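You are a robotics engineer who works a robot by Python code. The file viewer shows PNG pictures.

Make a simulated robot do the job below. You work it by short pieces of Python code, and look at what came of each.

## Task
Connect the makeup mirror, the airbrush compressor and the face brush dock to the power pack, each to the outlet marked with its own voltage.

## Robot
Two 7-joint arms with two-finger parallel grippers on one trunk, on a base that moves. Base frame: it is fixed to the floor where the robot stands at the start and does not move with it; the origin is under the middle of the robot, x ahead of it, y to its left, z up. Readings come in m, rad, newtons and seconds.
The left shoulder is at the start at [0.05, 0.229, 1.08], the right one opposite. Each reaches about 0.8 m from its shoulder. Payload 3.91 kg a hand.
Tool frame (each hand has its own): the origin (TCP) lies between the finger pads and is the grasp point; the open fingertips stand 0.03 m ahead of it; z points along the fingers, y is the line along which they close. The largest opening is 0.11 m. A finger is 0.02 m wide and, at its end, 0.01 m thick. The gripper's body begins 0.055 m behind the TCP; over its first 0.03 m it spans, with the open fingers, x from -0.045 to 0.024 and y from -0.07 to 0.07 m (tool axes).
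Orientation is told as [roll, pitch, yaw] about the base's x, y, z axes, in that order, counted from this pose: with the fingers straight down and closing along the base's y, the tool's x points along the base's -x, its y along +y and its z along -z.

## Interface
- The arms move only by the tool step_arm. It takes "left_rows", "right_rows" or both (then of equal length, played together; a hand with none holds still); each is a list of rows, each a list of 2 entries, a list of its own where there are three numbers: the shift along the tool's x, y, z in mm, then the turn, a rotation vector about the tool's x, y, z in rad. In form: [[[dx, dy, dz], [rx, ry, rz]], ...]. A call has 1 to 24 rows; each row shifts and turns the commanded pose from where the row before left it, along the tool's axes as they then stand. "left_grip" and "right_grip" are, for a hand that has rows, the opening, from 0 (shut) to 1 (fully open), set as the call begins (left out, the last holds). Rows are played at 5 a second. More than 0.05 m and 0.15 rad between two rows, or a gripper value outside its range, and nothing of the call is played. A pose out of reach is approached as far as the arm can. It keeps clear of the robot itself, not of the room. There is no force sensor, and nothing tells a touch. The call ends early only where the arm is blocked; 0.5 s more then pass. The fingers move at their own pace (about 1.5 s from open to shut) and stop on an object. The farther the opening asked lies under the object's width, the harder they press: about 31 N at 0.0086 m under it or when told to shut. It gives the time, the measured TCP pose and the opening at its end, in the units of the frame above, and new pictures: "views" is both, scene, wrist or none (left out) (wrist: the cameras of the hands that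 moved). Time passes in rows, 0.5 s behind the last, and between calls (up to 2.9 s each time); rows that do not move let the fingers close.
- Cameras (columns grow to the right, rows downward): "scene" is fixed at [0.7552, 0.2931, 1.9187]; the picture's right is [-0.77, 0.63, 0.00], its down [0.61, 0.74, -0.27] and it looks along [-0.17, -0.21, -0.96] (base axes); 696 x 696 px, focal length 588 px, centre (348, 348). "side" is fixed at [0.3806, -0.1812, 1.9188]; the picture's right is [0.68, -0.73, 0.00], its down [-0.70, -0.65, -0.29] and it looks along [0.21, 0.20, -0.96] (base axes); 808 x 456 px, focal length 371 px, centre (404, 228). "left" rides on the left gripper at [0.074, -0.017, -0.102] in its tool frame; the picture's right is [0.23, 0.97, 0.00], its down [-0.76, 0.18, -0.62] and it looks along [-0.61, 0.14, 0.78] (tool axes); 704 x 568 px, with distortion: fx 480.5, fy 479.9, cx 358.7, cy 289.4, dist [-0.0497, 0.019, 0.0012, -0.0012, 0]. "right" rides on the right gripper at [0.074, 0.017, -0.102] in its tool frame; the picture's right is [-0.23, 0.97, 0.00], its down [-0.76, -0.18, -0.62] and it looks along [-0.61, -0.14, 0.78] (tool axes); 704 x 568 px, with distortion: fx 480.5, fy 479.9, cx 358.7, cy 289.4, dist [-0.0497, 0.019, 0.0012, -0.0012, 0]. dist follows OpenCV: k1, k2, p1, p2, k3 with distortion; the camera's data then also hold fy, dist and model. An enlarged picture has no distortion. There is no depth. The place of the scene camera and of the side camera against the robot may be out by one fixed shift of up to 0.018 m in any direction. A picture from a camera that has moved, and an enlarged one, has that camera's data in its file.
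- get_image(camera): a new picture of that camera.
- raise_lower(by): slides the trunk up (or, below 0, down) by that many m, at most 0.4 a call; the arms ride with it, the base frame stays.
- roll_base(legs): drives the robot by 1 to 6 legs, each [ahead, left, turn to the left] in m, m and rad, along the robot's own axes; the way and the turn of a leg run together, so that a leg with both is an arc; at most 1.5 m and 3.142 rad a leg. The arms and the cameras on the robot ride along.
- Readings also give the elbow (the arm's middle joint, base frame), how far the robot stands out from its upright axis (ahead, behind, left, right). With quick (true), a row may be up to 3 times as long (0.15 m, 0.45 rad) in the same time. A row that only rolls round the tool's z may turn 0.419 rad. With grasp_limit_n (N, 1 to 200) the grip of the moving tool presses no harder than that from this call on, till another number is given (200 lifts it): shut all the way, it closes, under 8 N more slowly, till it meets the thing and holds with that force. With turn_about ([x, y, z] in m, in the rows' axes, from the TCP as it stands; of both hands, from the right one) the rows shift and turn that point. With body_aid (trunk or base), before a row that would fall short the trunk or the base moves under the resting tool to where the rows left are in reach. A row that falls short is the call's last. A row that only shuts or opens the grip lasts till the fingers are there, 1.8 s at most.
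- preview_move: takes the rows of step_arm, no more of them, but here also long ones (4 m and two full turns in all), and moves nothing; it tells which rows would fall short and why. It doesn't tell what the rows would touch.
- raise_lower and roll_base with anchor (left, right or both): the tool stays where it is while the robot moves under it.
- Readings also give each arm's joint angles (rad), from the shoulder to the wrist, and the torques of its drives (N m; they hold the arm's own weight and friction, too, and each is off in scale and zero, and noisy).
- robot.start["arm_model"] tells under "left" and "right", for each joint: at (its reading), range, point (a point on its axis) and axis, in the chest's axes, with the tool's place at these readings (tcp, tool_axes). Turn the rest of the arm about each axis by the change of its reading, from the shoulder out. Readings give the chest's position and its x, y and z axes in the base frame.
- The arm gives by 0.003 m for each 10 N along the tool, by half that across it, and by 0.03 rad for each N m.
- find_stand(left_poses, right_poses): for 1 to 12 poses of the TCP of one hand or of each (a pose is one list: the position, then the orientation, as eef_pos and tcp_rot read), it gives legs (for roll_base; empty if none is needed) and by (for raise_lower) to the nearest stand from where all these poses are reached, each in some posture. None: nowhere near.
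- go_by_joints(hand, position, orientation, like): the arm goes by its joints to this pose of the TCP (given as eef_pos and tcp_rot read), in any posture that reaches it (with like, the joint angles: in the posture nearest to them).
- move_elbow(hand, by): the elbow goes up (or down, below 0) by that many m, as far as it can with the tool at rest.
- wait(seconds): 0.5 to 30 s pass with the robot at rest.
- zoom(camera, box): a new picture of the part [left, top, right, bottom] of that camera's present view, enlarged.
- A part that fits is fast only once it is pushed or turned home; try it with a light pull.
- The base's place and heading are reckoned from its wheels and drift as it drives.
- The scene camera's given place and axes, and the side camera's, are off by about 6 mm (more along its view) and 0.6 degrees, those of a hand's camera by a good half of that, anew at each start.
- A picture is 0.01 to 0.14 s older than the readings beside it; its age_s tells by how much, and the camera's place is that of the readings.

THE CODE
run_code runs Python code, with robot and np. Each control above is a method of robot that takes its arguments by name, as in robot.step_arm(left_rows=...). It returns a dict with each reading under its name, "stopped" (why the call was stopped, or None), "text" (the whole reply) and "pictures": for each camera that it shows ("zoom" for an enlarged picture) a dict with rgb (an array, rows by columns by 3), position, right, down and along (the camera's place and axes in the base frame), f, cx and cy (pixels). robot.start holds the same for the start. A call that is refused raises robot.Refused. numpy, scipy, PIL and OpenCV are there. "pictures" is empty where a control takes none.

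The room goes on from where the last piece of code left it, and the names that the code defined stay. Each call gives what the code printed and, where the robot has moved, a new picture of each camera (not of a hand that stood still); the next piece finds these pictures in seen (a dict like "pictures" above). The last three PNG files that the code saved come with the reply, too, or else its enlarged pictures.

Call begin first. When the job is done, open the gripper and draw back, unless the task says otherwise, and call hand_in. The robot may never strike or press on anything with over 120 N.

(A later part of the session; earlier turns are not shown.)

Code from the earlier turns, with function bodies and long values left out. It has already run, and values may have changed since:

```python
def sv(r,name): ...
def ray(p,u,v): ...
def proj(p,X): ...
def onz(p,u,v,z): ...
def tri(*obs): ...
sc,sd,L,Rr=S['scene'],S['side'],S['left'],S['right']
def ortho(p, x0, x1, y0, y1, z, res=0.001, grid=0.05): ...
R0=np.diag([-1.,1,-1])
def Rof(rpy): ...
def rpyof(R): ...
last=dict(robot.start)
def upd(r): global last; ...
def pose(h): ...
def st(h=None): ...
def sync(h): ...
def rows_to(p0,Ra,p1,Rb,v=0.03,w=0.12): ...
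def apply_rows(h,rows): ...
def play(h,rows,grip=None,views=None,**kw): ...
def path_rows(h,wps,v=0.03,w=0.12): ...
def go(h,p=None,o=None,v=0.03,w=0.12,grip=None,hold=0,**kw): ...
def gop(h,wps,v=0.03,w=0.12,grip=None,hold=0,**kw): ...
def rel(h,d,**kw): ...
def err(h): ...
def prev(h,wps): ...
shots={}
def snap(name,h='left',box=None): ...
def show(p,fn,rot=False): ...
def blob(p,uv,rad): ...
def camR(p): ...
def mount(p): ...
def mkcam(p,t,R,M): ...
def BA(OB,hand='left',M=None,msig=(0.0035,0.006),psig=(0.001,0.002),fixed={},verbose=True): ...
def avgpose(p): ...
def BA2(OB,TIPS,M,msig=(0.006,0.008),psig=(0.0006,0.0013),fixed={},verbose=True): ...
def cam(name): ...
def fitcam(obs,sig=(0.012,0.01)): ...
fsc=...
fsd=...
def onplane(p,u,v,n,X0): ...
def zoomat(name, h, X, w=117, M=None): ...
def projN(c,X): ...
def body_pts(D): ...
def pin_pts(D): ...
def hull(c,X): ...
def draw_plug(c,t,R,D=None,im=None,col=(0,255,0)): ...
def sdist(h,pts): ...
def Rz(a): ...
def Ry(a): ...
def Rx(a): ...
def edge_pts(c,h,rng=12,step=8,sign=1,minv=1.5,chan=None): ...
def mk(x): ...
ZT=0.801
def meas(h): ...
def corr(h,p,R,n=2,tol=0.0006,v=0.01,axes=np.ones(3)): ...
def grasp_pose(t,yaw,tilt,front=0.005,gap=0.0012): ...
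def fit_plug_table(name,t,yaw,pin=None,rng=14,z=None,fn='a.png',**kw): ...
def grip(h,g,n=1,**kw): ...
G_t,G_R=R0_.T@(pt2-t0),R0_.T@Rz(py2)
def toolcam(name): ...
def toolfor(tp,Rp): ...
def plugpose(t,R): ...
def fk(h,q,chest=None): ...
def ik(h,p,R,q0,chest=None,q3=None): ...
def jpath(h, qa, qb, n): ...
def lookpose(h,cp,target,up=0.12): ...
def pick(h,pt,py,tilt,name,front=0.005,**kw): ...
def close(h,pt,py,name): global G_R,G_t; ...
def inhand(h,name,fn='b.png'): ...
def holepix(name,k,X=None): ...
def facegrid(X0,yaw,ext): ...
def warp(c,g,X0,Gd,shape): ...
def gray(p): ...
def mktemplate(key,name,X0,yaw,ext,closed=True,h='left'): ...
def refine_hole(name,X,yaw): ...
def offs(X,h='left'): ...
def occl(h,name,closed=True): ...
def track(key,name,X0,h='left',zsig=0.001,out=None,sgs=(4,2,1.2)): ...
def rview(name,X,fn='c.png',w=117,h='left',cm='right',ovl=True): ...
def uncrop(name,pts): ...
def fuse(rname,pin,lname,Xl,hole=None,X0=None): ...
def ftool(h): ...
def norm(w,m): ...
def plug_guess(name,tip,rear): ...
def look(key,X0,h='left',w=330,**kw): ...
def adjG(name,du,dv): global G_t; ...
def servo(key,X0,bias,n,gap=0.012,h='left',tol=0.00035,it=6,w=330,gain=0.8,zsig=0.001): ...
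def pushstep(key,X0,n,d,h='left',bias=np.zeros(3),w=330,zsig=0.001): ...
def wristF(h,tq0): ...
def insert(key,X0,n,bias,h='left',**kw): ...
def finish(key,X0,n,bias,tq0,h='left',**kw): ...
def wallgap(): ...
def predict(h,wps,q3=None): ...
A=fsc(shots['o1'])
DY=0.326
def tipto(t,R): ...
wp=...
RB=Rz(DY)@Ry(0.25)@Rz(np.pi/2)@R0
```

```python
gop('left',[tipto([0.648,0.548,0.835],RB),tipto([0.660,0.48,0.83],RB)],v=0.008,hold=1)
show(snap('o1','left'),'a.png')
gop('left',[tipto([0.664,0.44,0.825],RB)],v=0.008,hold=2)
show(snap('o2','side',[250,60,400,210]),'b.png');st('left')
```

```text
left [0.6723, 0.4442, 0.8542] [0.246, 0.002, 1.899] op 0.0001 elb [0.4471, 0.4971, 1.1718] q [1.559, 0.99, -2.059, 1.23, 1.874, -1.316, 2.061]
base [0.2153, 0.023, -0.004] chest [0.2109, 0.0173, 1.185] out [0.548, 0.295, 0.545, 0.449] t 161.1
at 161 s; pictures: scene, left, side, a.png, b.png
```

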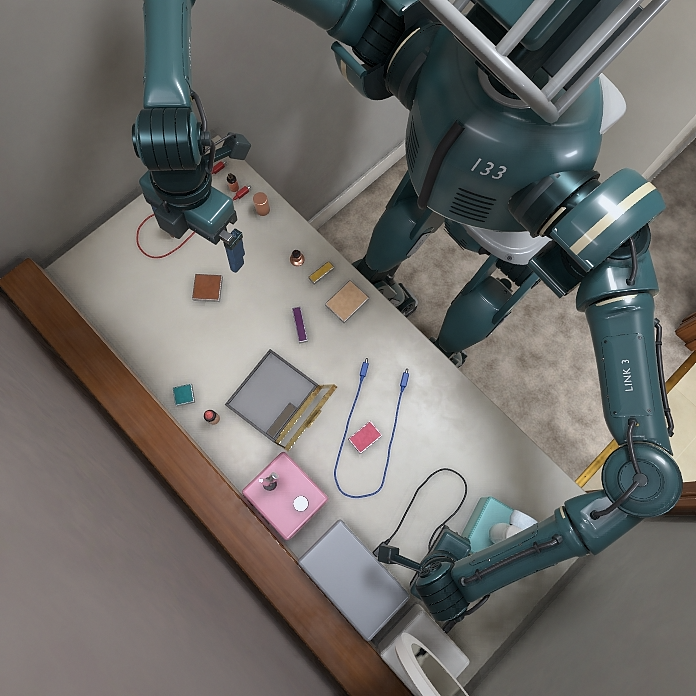

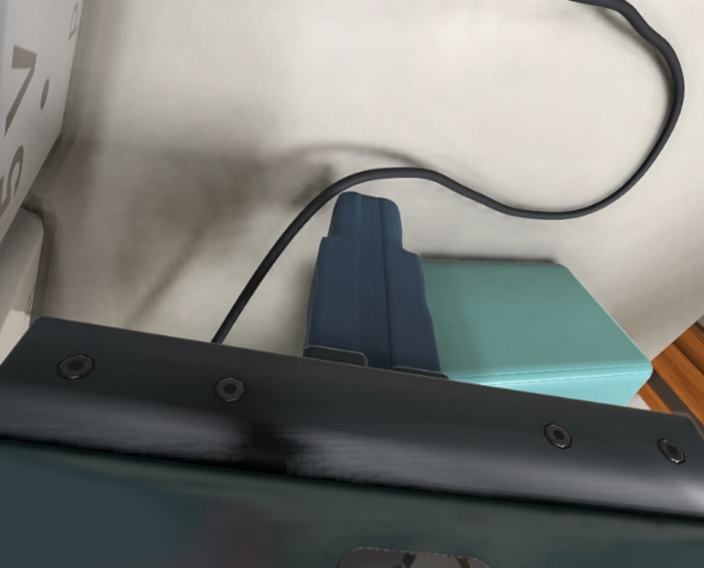

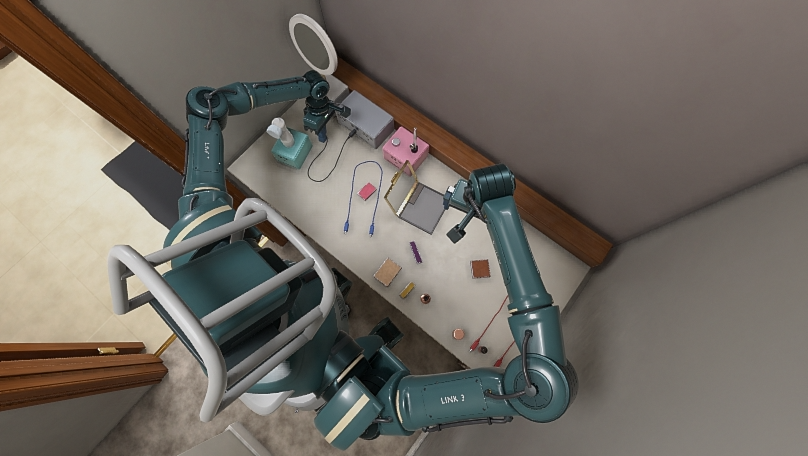

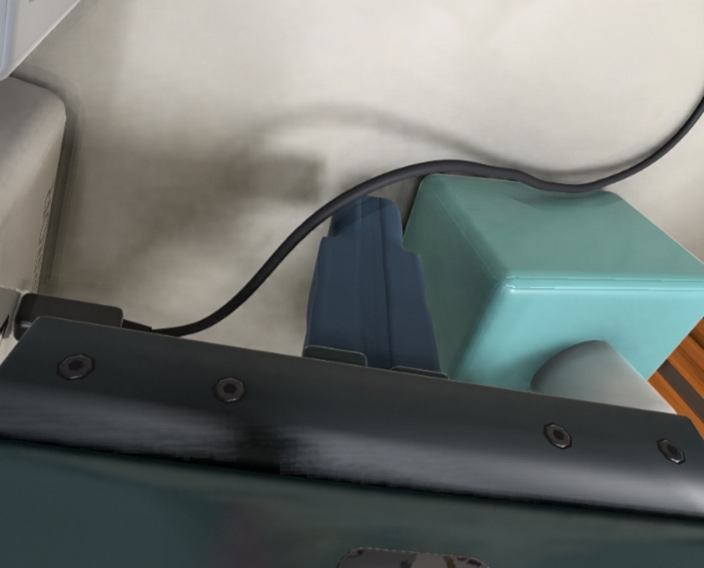

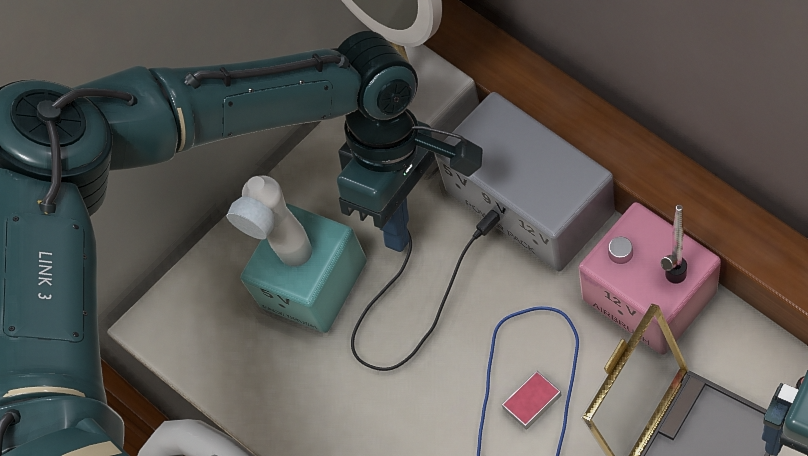

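```python
gop('left',[tipto([0.664,0.445,0.90],RB),tipto([0.64,0.40,1.03],RB)],v=0.02)
gop('left',[([0.60,0.28,1.07],[0,0,0.6]),([0.57,0.2,1.07],[0,0,-1.0]),([0.555,0.13,1.03],[0,0,-2.55])],v=0.03,w=0.14,grip=0.36,hold=1);st('left');print(wallgap())
snap('o3');c=cam('o3')
show(snap('o1','scene',[320,380,600,660]),'a.png')
```

```text
left [0.5564, 0.1303, 1.0309] [-0.003, 0.005, -2.551] op 0.0401 elb [0.5097, 0.4245, 1.2365] q [1.777, 0.688, -1.663, 2.178, 1.723, -1.517, -1.066]
base [0.2154, 0.023, -0.004] chest [0.2108, 0.0175, 1.1854] out [0.504, 0.295, 0.471, 0.449] t 171.4
(0.14300000000000002, 0.08900000000000002)
at 171 s; pictures: scene, left, side, a.png
```

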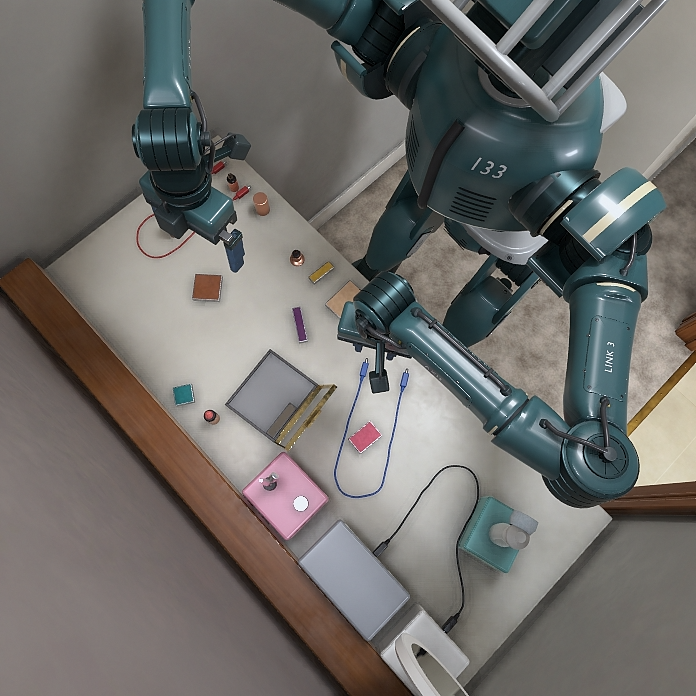

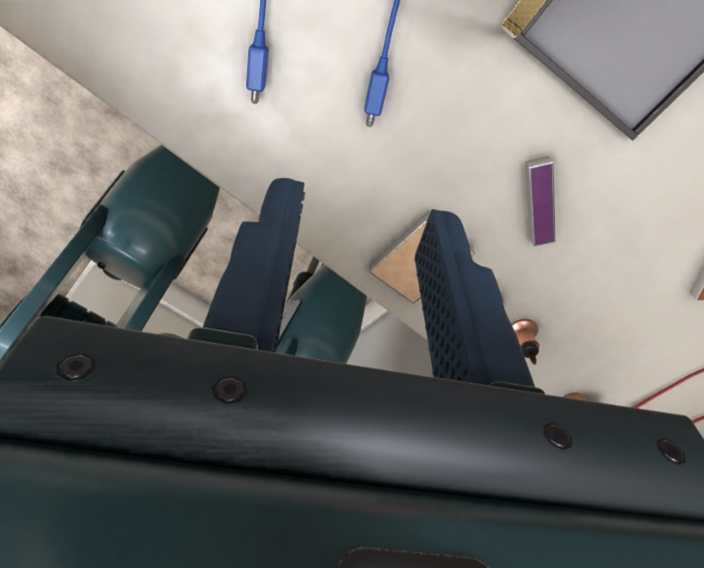

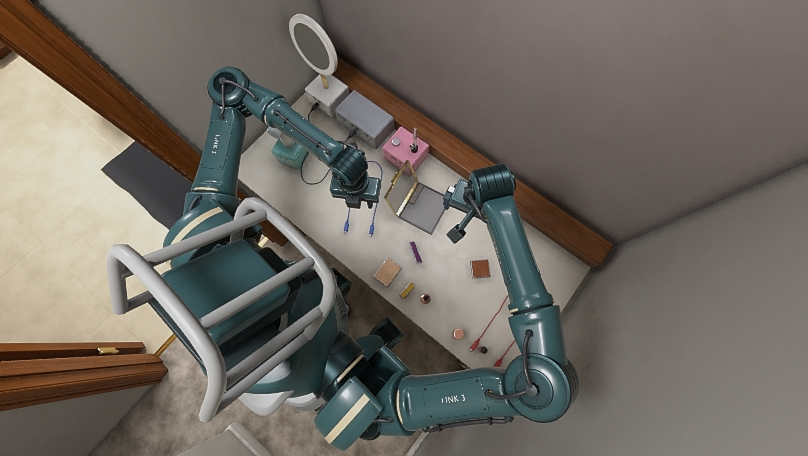

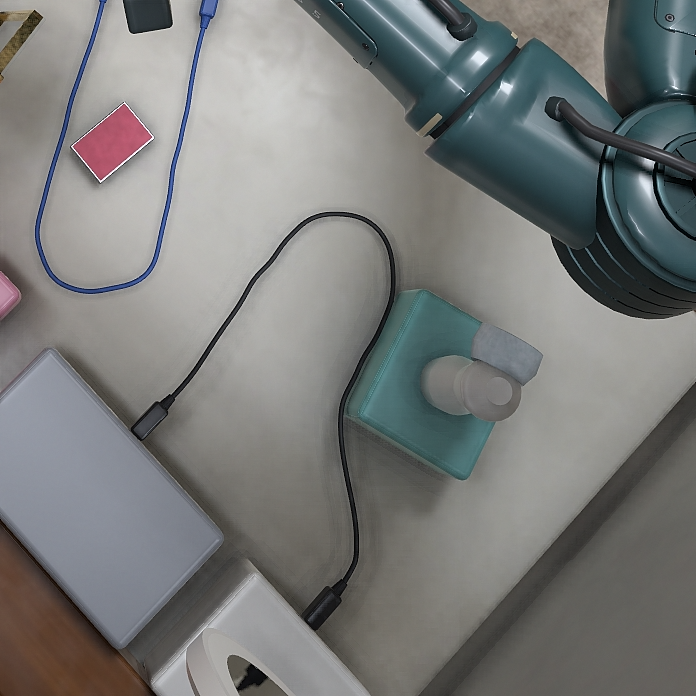

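```python
SC=fsc(sc)
lid1=tri((SC,337,386),(cam('r0'),597,7),(cam('r1'),367,6));lid2=tri((SC,288,451),(cam('r1'),305,174),(cam('r0'),560,163));print(lid1,lid2)
B2=plug_guess('o3',(369,126),(379,73));B1=plug_guess('o3',(254,103),(257,48));print(B1,B2)
pt,py=B2
gp,gR=grasp_pose(pt,py,-0.15,front=0.004)
corners=np.array([[x,y,z] for x in(-0.024,0.024) for y in(-0.052,0.052) for z in(-0.055,-0.11)]+[[0.1,0.0,-0.11],[0.06,0.0,-0.11]])
print(gp,[round(float(np.linalg.norm((gp+gR@c_+[0,0,dz])[:2]-lid1[0][:2])),3) for c_ in corners for dz in(0,)])
go('left',gp+[0,0,0.12],gR,v=0.02);go('left',gp+[0,0,0.02],gR,v=0.015,hold=1)
zoomat('g','left',pt-Rz(py)@[0.008,0,0],w=200)
blue=lambda im:im[...,0]+im[...,1]-im[...,2]
pt,py=fit_plug_table('g',pt,py,rng=25,chan=blue);st('left')
```

```text
(array([0.63  , 0.1246, 0.9206]), [0.0001, 0.0015, 0.0014]) (array([0.7631, 0.1556, 0.9193]), [0.0022, 0.003, 0.0008])
(array([0.4976, 0.1707, 0.8067]), np.float64(-2.529766244186808)) (array([0.5433, 0.1058, 0.8067]), np.float64(-2.4830519265913797))
[0.5508 0.1116 0.8334] [0.137, 0.143, 0.104, 0.112, 0.106, 0.11, 0.057, 0.065, 0.04, 0.047]
plug [0.5425 0.1051 0.8067] -2.5207741551756535 83
left [0.5535, 0.1116, 0.8546] [0.003, 0.148, -2.484] op 0.0401 elb [0.5395, 0.3764, 1.146] q [1.475, 0.496, -1.976, 2.094, 1.147, -1.335, -0.773]
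base [0.2153, 0.023, -0.004] chest [0.2095, 0.0158, 1.1834] out [0.504, 0.295, 0.427, 0.449] t 174.4
at 174 s; pictures: scene, left, side, a.png
```

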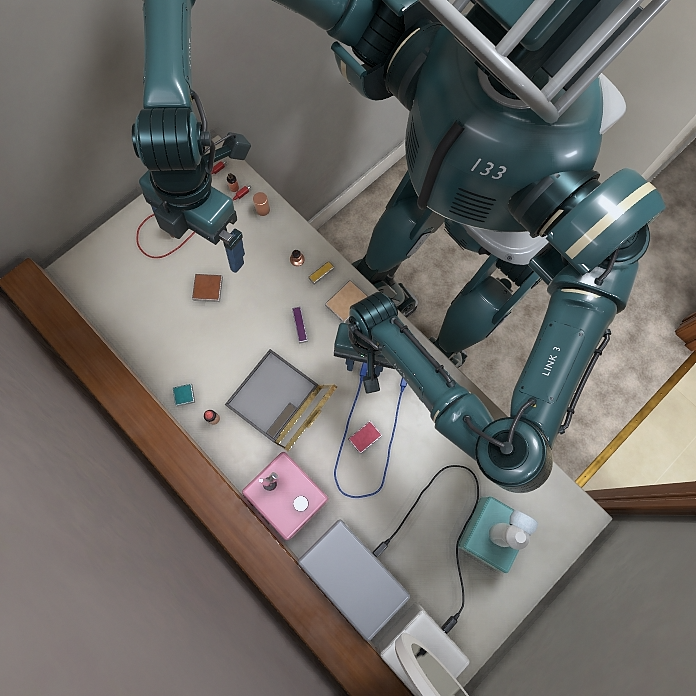

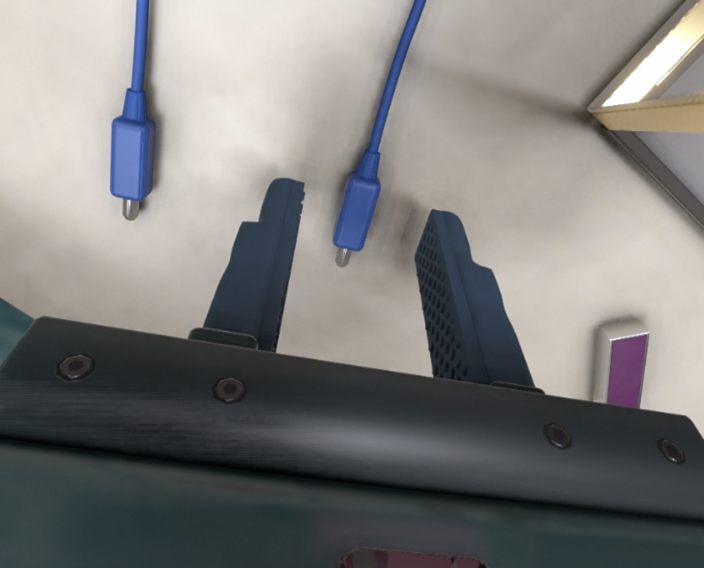

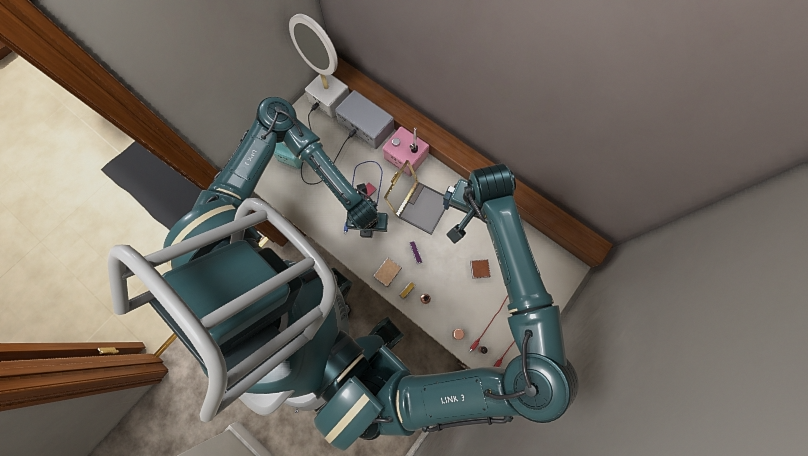

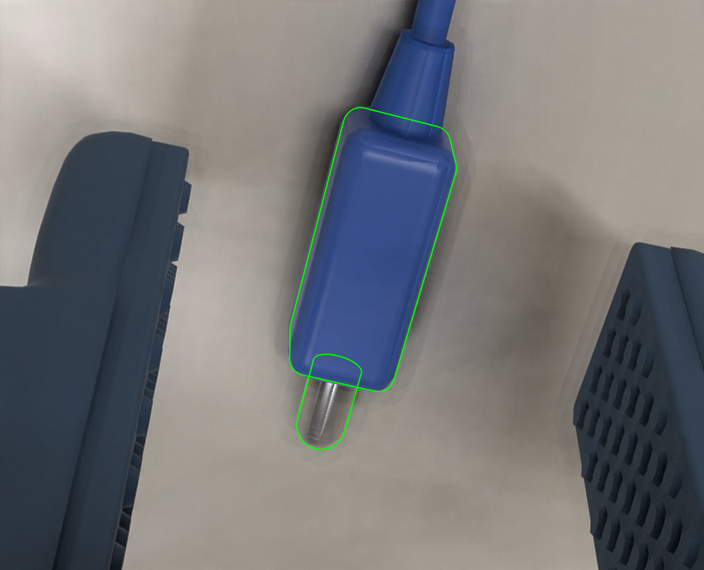

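```python
pt,py=pick('left',pt,py,-0.15,'g',front=0.004,chan=blue)
close('left',pt,py,'h')
gop('left',[toolfor([0.55,0.125,0.88],Rz(py)),toolfor([0.575,0.16,0.94],Rz(py+0.2))],v=0.012,hold=1)
show(snap('o2','side',[300,120,450,270]),'a.png')
gop('left',[toolfor([0.61,0.215,1.0],Rz(py+0.5))],v=0.012,hold=1)
show(snap('o2','side',[300,120,450,270]),'c.png');st('left')
```

```text
corr [-0.4457  1.3167 -0.2673] [ 1.6255  1.8905 -5.8586]
 final [ 0.5028 -1.2391 -0.3752] [0.2998 1.7543 4.8402]
at grasp err [-0.8083  2.2012 -1.378 ]
plug [0.5429 0.1052 0.8067] -2.5223584782293225 73
opening 0.0109
G [-0.0133  0.0024  0.0235] [-0.0003 -0.1511 -0.002 ]
left [0.6146, 0.2267, 1.0267] [-0.003, 0.15, -2.025] op 0.0109 elb [0.4676, 0.4715, 1.2374] q [1.869, 0.873, -1.803, 2.073, 1.627, -1.581, -0.845]
base [0.2153, 0.023, -0.004] chest [0.2112, 0.0179, 1.1811] out [0.504, 0.295, 0.518, 0.449] t 184.0
at 185 s; pictures: scene, left, side, b.png, a.png, c.png
```

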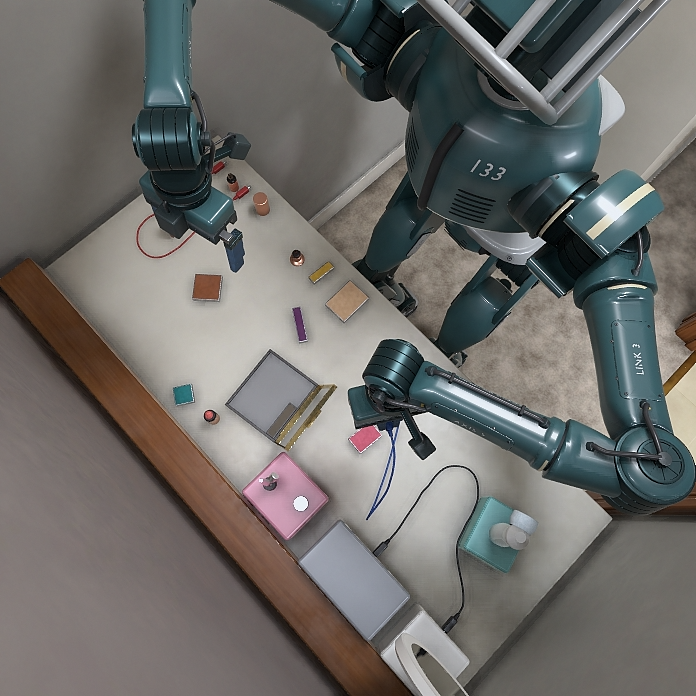

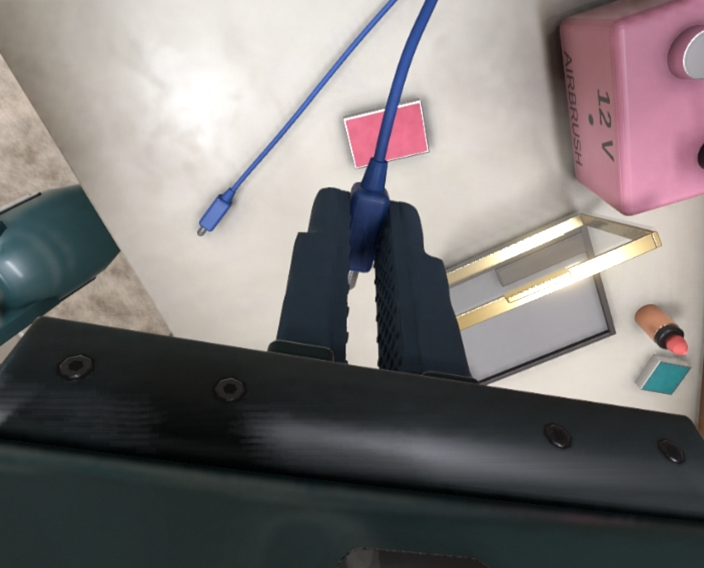

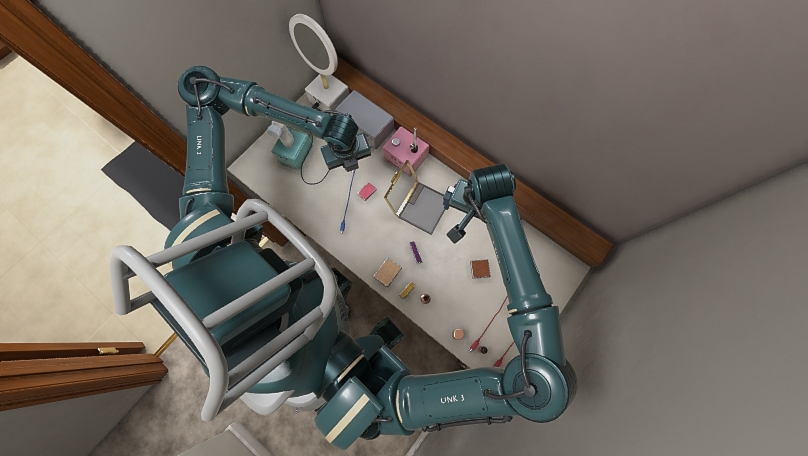

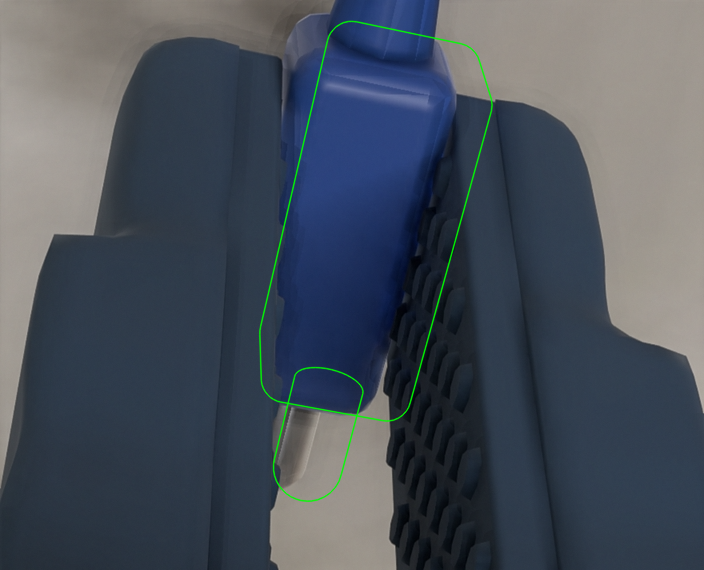

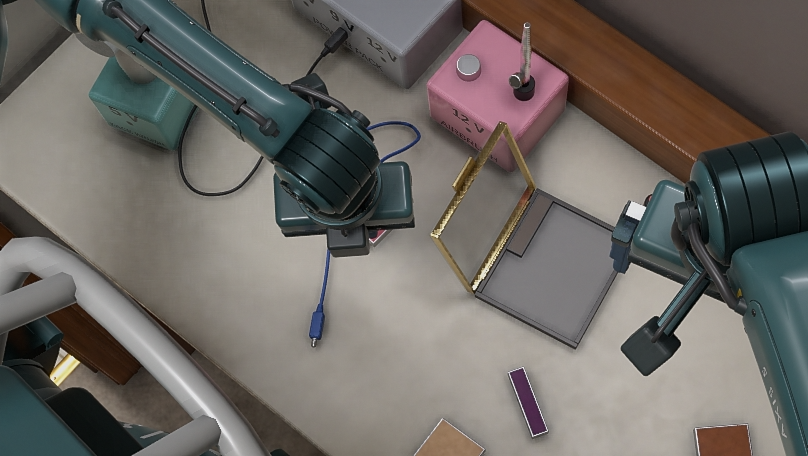

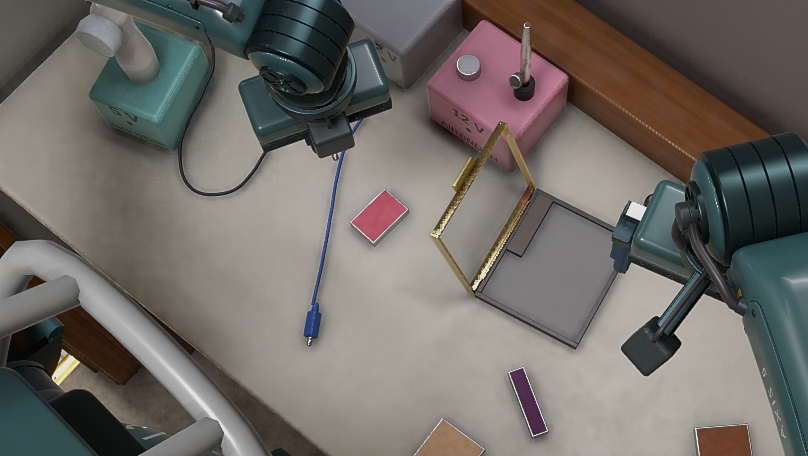

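```python
G_t[1]=-0.0004
gop('left',[toolfor([0.60,0.25,1.02],Rz(-1.2)),toolfor([0.575,0.29,1.01],Rz(-0.4))],v=0.015,w=0.1,hold=1);print(wallgap())
show(snap('o2','side',[270,110,420,260]),'a.png')
gop('left',[toolfor([0.54,0.32,0.95],Rz(0.33))],v=0.015,w=0.1,hold=1);print(wallgap())
show(snap('o2','side',[270,110,420,260]),'b.png');st('left')
```

```text
(0.04600000000000004, 0.08900000000000002)
(0.02300000000000002, 0.08900000000000002)
left [0.5334, 0.3191, 0.9771] [0.004, 0.152, 0.333] op 0.0109 elb [0.3572, 0.5434, 1.2015] q [1.812, 1.335, -1.916, 2.208, 1.689, -1.506, 1.19]
base [0.2153, 0.023, -0.004] chest [0.2108, 0.0173, 1.187] out [0.504, 0.295, 0.591, 0.449] t 190.8
at 191 s; pictures: scene, left, side, a.png, b.png
```

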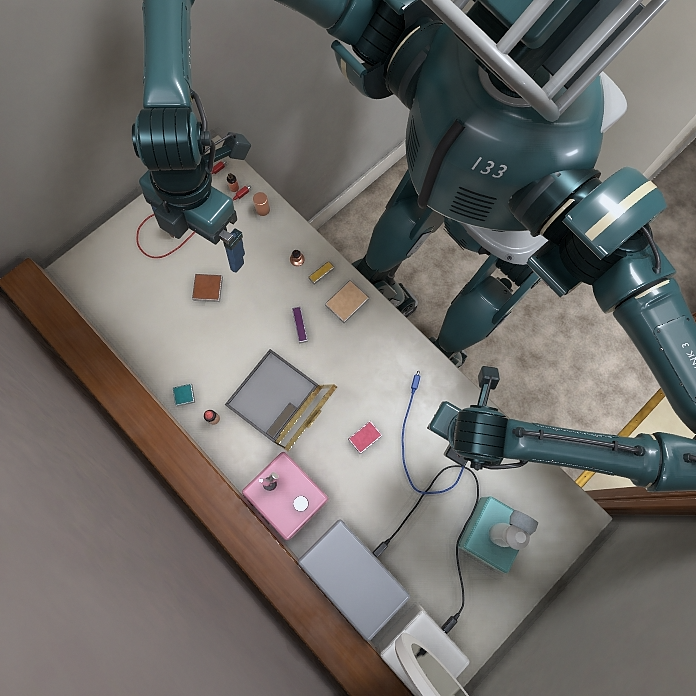

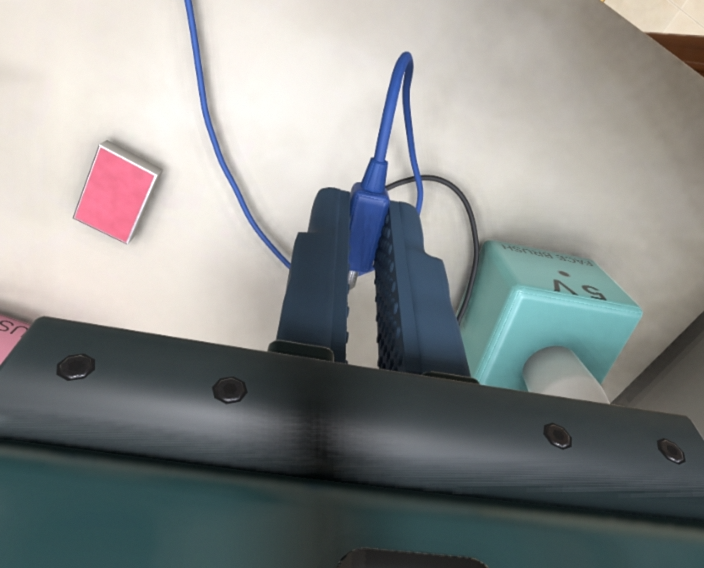

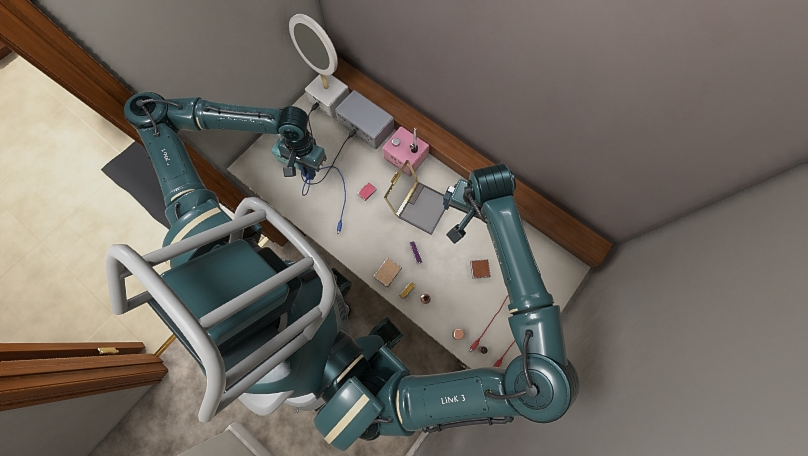

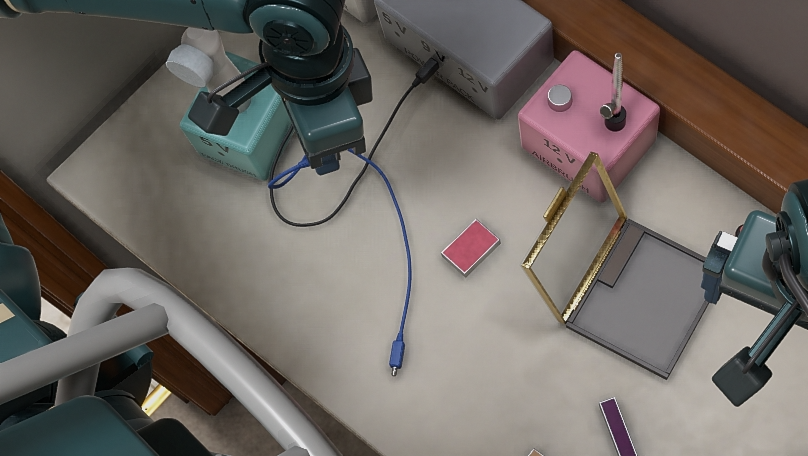

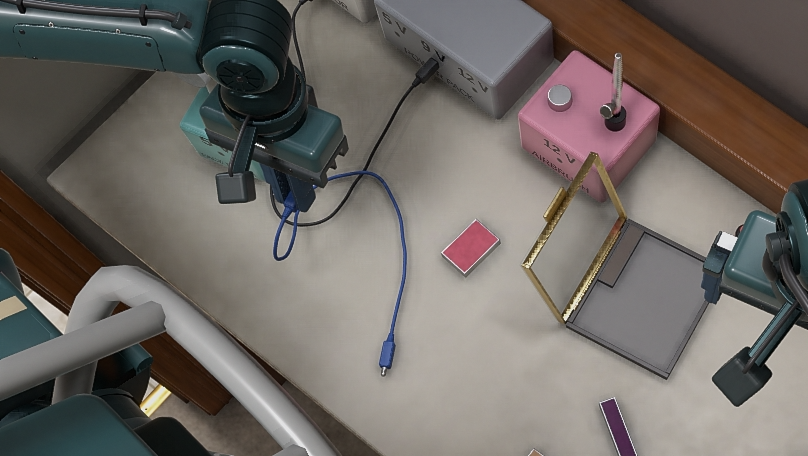

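```python
r=upd(robot.move_elbow(hand='left',by=0.10));print(wallgap(),last['left_elbow'],last['left_joint torques'])
gop('left',[toolfor([0.50,0.36,0.94],Rz(0.33))],v=0.012);print(wallgap(),last['left_elbow'],last['left_joint torques'])
gop('left',[toolfor([0.48,0.405,0.90],Rz(0.33))],v=0.012,hold=1);print(wallgap(),last['left_elbow'],last['left_joint torques'])
show(snap('o2','side',[250,110,400,260]),'b.png');st('left')
```

```text
(0.027000000000000024, 0.08900000000000002) [0.3621, 0.5321, 1.2564] [10.82, -6.13, 5.56, -0.82, 0.17, -0.05, 0.32]
(0.01200000000000001, 0.08900000000000002) [0.2897, 0.5553, 1.1855] [7.56, -7.8, 4.83, 0.16, 0.17, 0.05, 0.37]
(0.01200000000000001, 0.08900000000000002) [0.2367, 0.5564, 1.1541] [5.38, -6.67, 4.91, 1.25, -0.06, 0.05, 0.34]
left [0.4724, 0.404, 0.9259] [0.001, 0.15, 0.331] op 0.0109 elb [0.2367, 0.5564, 1.1541] q [2.11, 1.745, -2.328, 2.253, 1.475, -1.55, 0.885]
base [0.2153, 0.023, -0.004] chest [0.2116, 0.018, 1.1859] out [0.504, 0.295, 0.602, 0.449] t 195.0
at 195 s; pictures: scene, left, side, b.png
```

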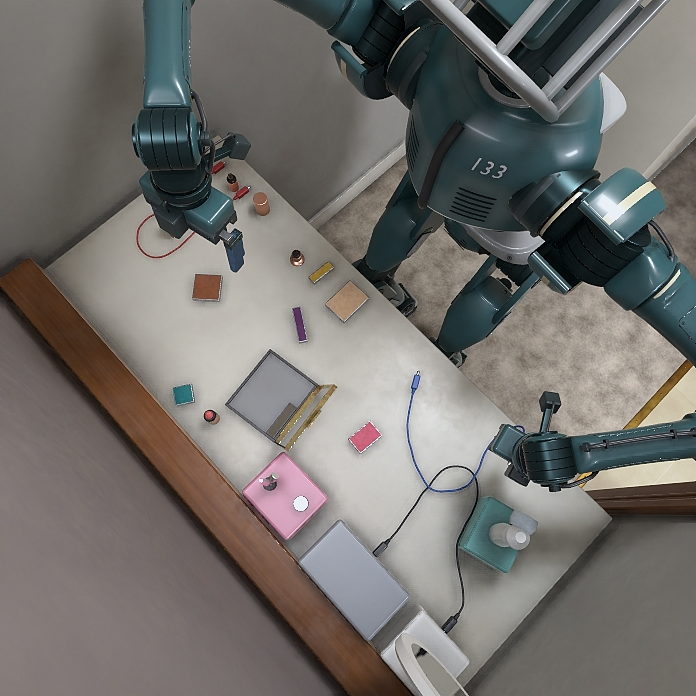

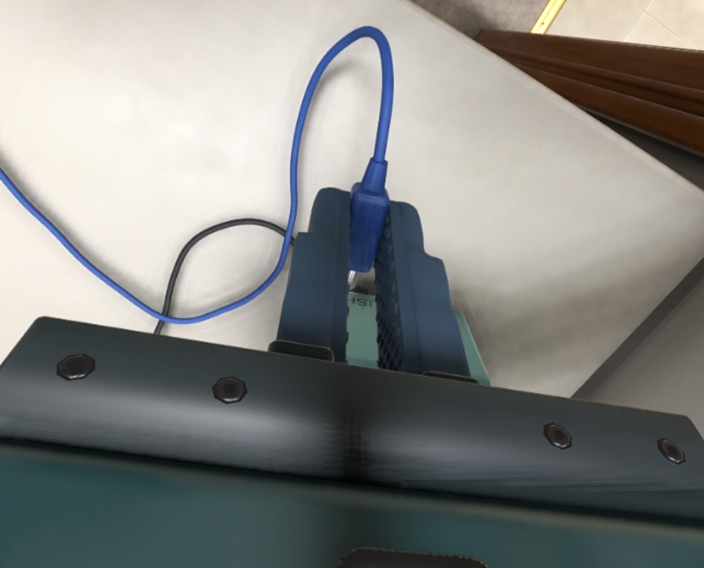

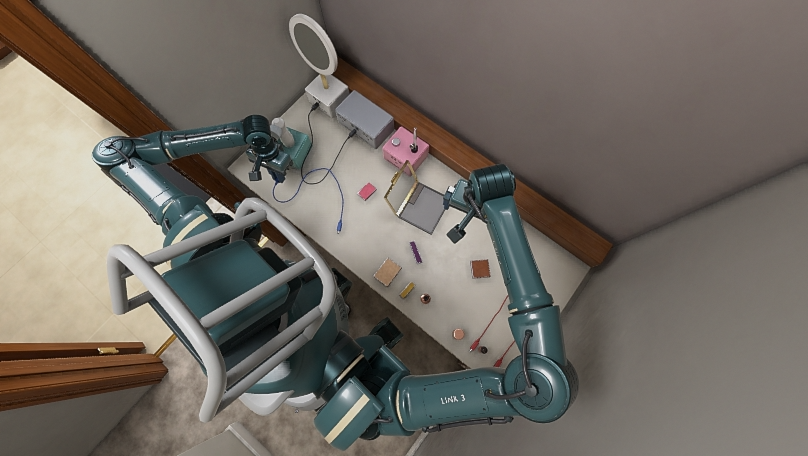

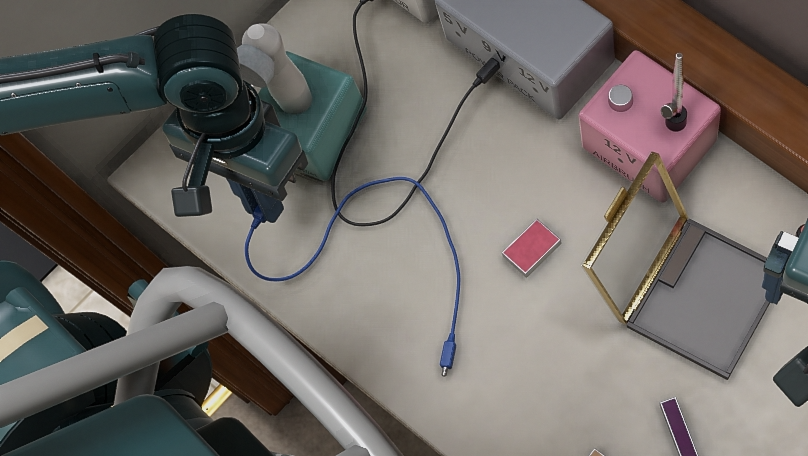

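```python
gop('left',[toolfor([0.478,0.395,0.85],Rz(0.33))],v=0.01)
p,R=toolfor([0.48,0.39,0.8067+0.004],Rz(0.33))
go('left',p,R,v=0.008,hold=1);t,_=meas('left');print((t-p)*1000)
show(snap('o2','left'),'a.png')
rel('left',[0,0,p[2]-0.0037-t[2]],v=0.003,hold=1)
grip('left',0.3,n=2)
show(snap('o2','left'),'b.png')
rel('left',[0,0,0.09],v=0.015,hold=1);st('left');print(wallgap())
```

```text
[1.3224 0.2543 1.5769]
left [0.4737, 0.388, 0.9227] [0.005, 0.148, 0.33] op 0.0328 elb [0.2499, 0.5532, 1.1664] q [1.96, 1.681, -2.224, 2.279, 1.487, -1.485, 0.951]
base [0.2153, 0.023, -0.004] chest [0.2094, 0.018, 1.1843] out [0.504, 0.295, 0.603, 0.449] t 201.7
(0.01100000000000001, 0.08900000000000002)
at 202 s; pictures: scene, left, side, a.png, b.png
```

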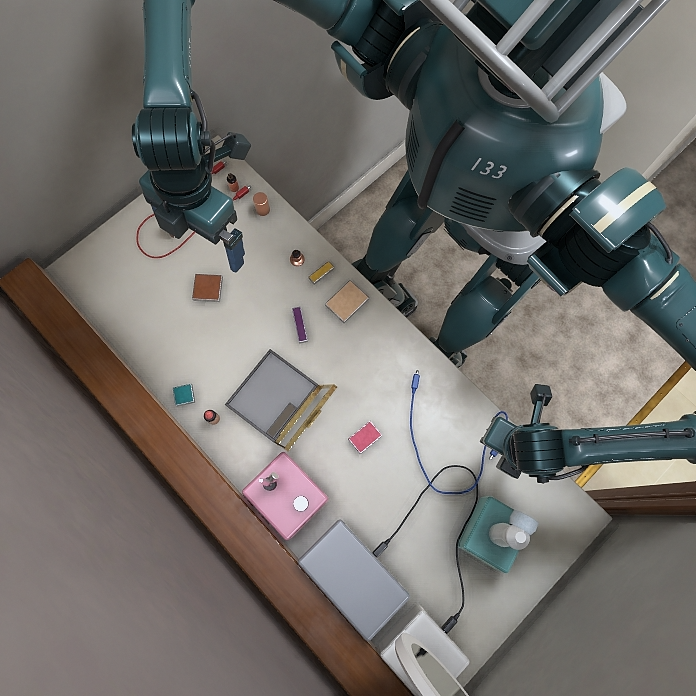

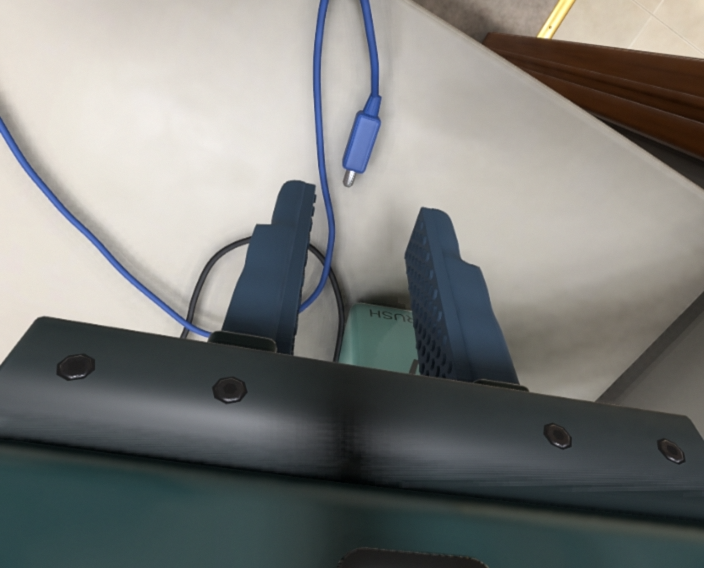

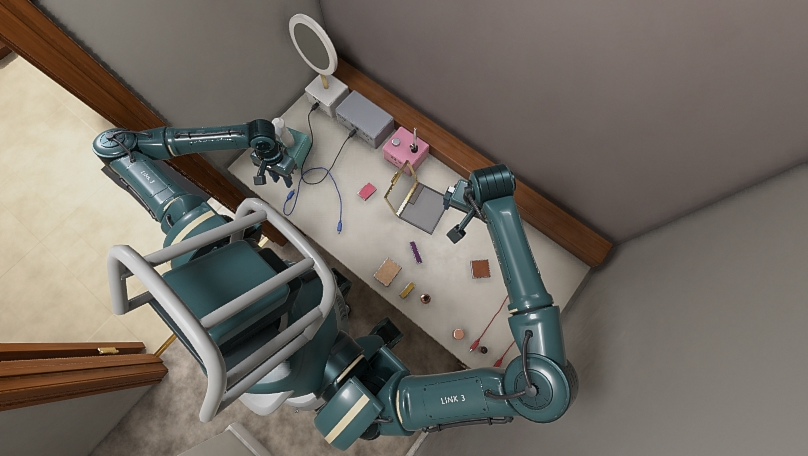

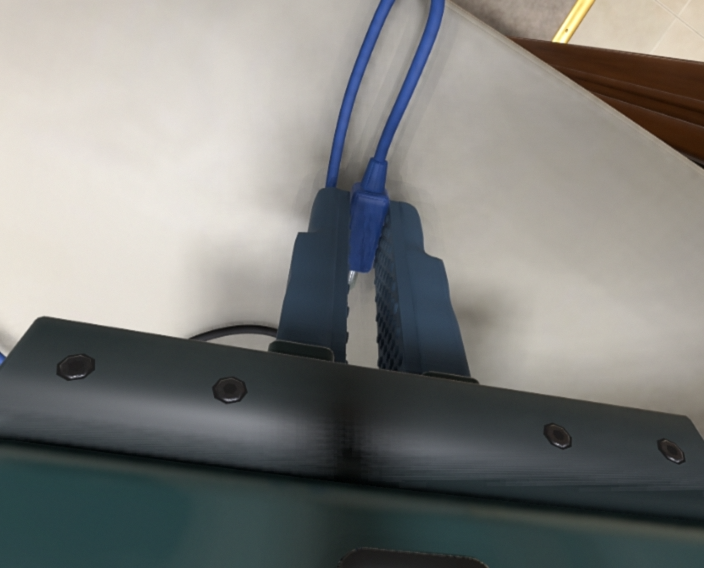

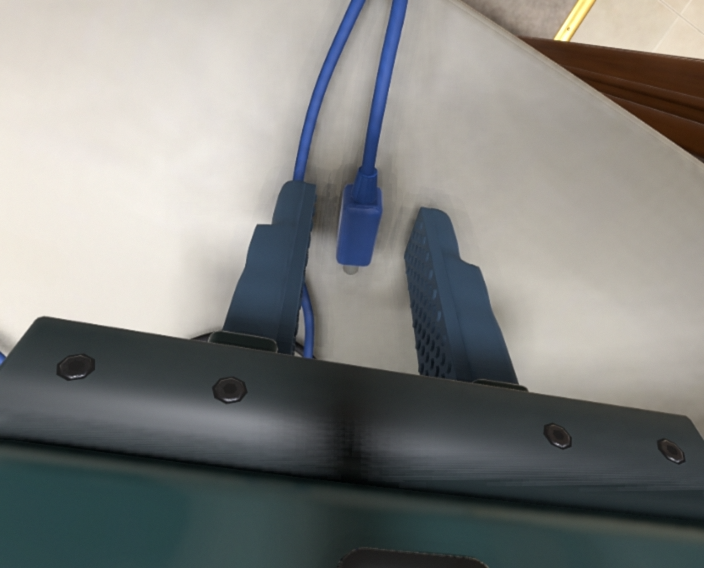

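```python
snap('o3')
show(np.hstack([ortho(cam('o3'),0.36,0.62,0.26,0.52,0.803,res=0.0004,grid=0.02),ortho(fsd(snap('o4','side',[255,130,375,250])),0.36,0.62,0.26,0.52,0.803,res=0.0004,grid=0.02)]),'a.png')
show(shots['o4'],'b.png')
```

```text
at 202 s; pictures: a.png, b.png
```

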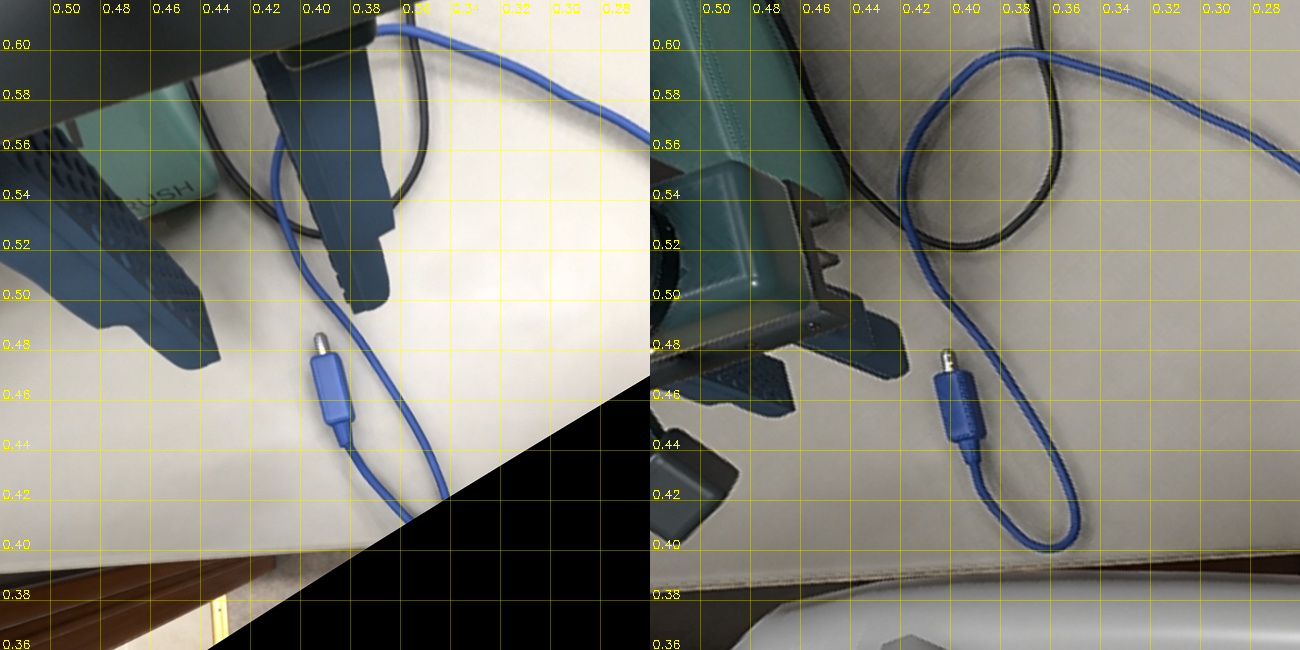

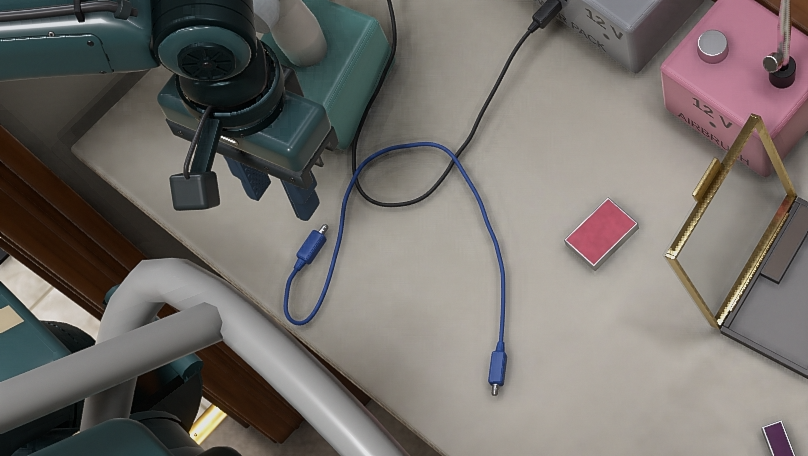

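```python
RN=Rof([0,-0.15,0.1])
zt=ZT+0.0012+0.01*np.sin(0.15)
gop('left',[tipto([0.48,0.40,0.89],RN)],v=0.015,grip=0.0,hold=2)
gop('left',[tipto([0.504,0.42,0.85],RN),tipto([0.504,0.42,zt+0.008],RN)],v=0.01,hold=1)
corr('left',*tipto([0.504,0.42,zt+0.008],RN),n=1)
t,Rm=meas('left');rel('left',[0,0,zt-(t+0.03*Rm[:,2])[2]],v=0.004,hold=1)
show(snap('o2','left'),'a.png');print(meas('left')[0]+0.03*Rm[:,2],last['left_joint torques'])
rel('left',[0,-0.058,0.0003],v=0.005,hold=1)
show(snap('o2','left'),'b.png');print(meas('left')[0]+0.03*Rm[:,2],last['left_joint torques'])
rel('left',[0,0.003,0.09],v=0.015,hold=1)
show(snap('o4','side',[255,130,375,250]),'c.png');st('left')
```

```text
corr [-1.5992 -1.6437 -0.7562] [-1.9329 -2.8224 -4.0685]
 final [ 0.036   0.9278 -1.3243] [-1.2349 -1.5644  3.9908]
[0.5034 0.4192 0.8047] [5.99, -2.13, 4.68, 1.45, -0.2, 0.19, 0.33]
[0.5039 0.3607 0.8045] [7.06, -1.51, 4.01, 1.65, -0.14, 0.18, 0.23]
left [0.4984, 0.3623, 0.9247] [-0.004, -0.153, 0.097] op 0.0 elb [0.2499, 0.5567, 1.1664] q [1.752, 1.686, -2.046, 2.443, 1.208, -1.3, 0.915]
base [0.2153, 0.023, -0.004] chest [0.2107, 0.0171, 1.181] out [0.504, 0.295, 0.603, 0.448] t 211.7
at 212 s; pictures: scene, left, side, a.png, b.png, c.png
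```

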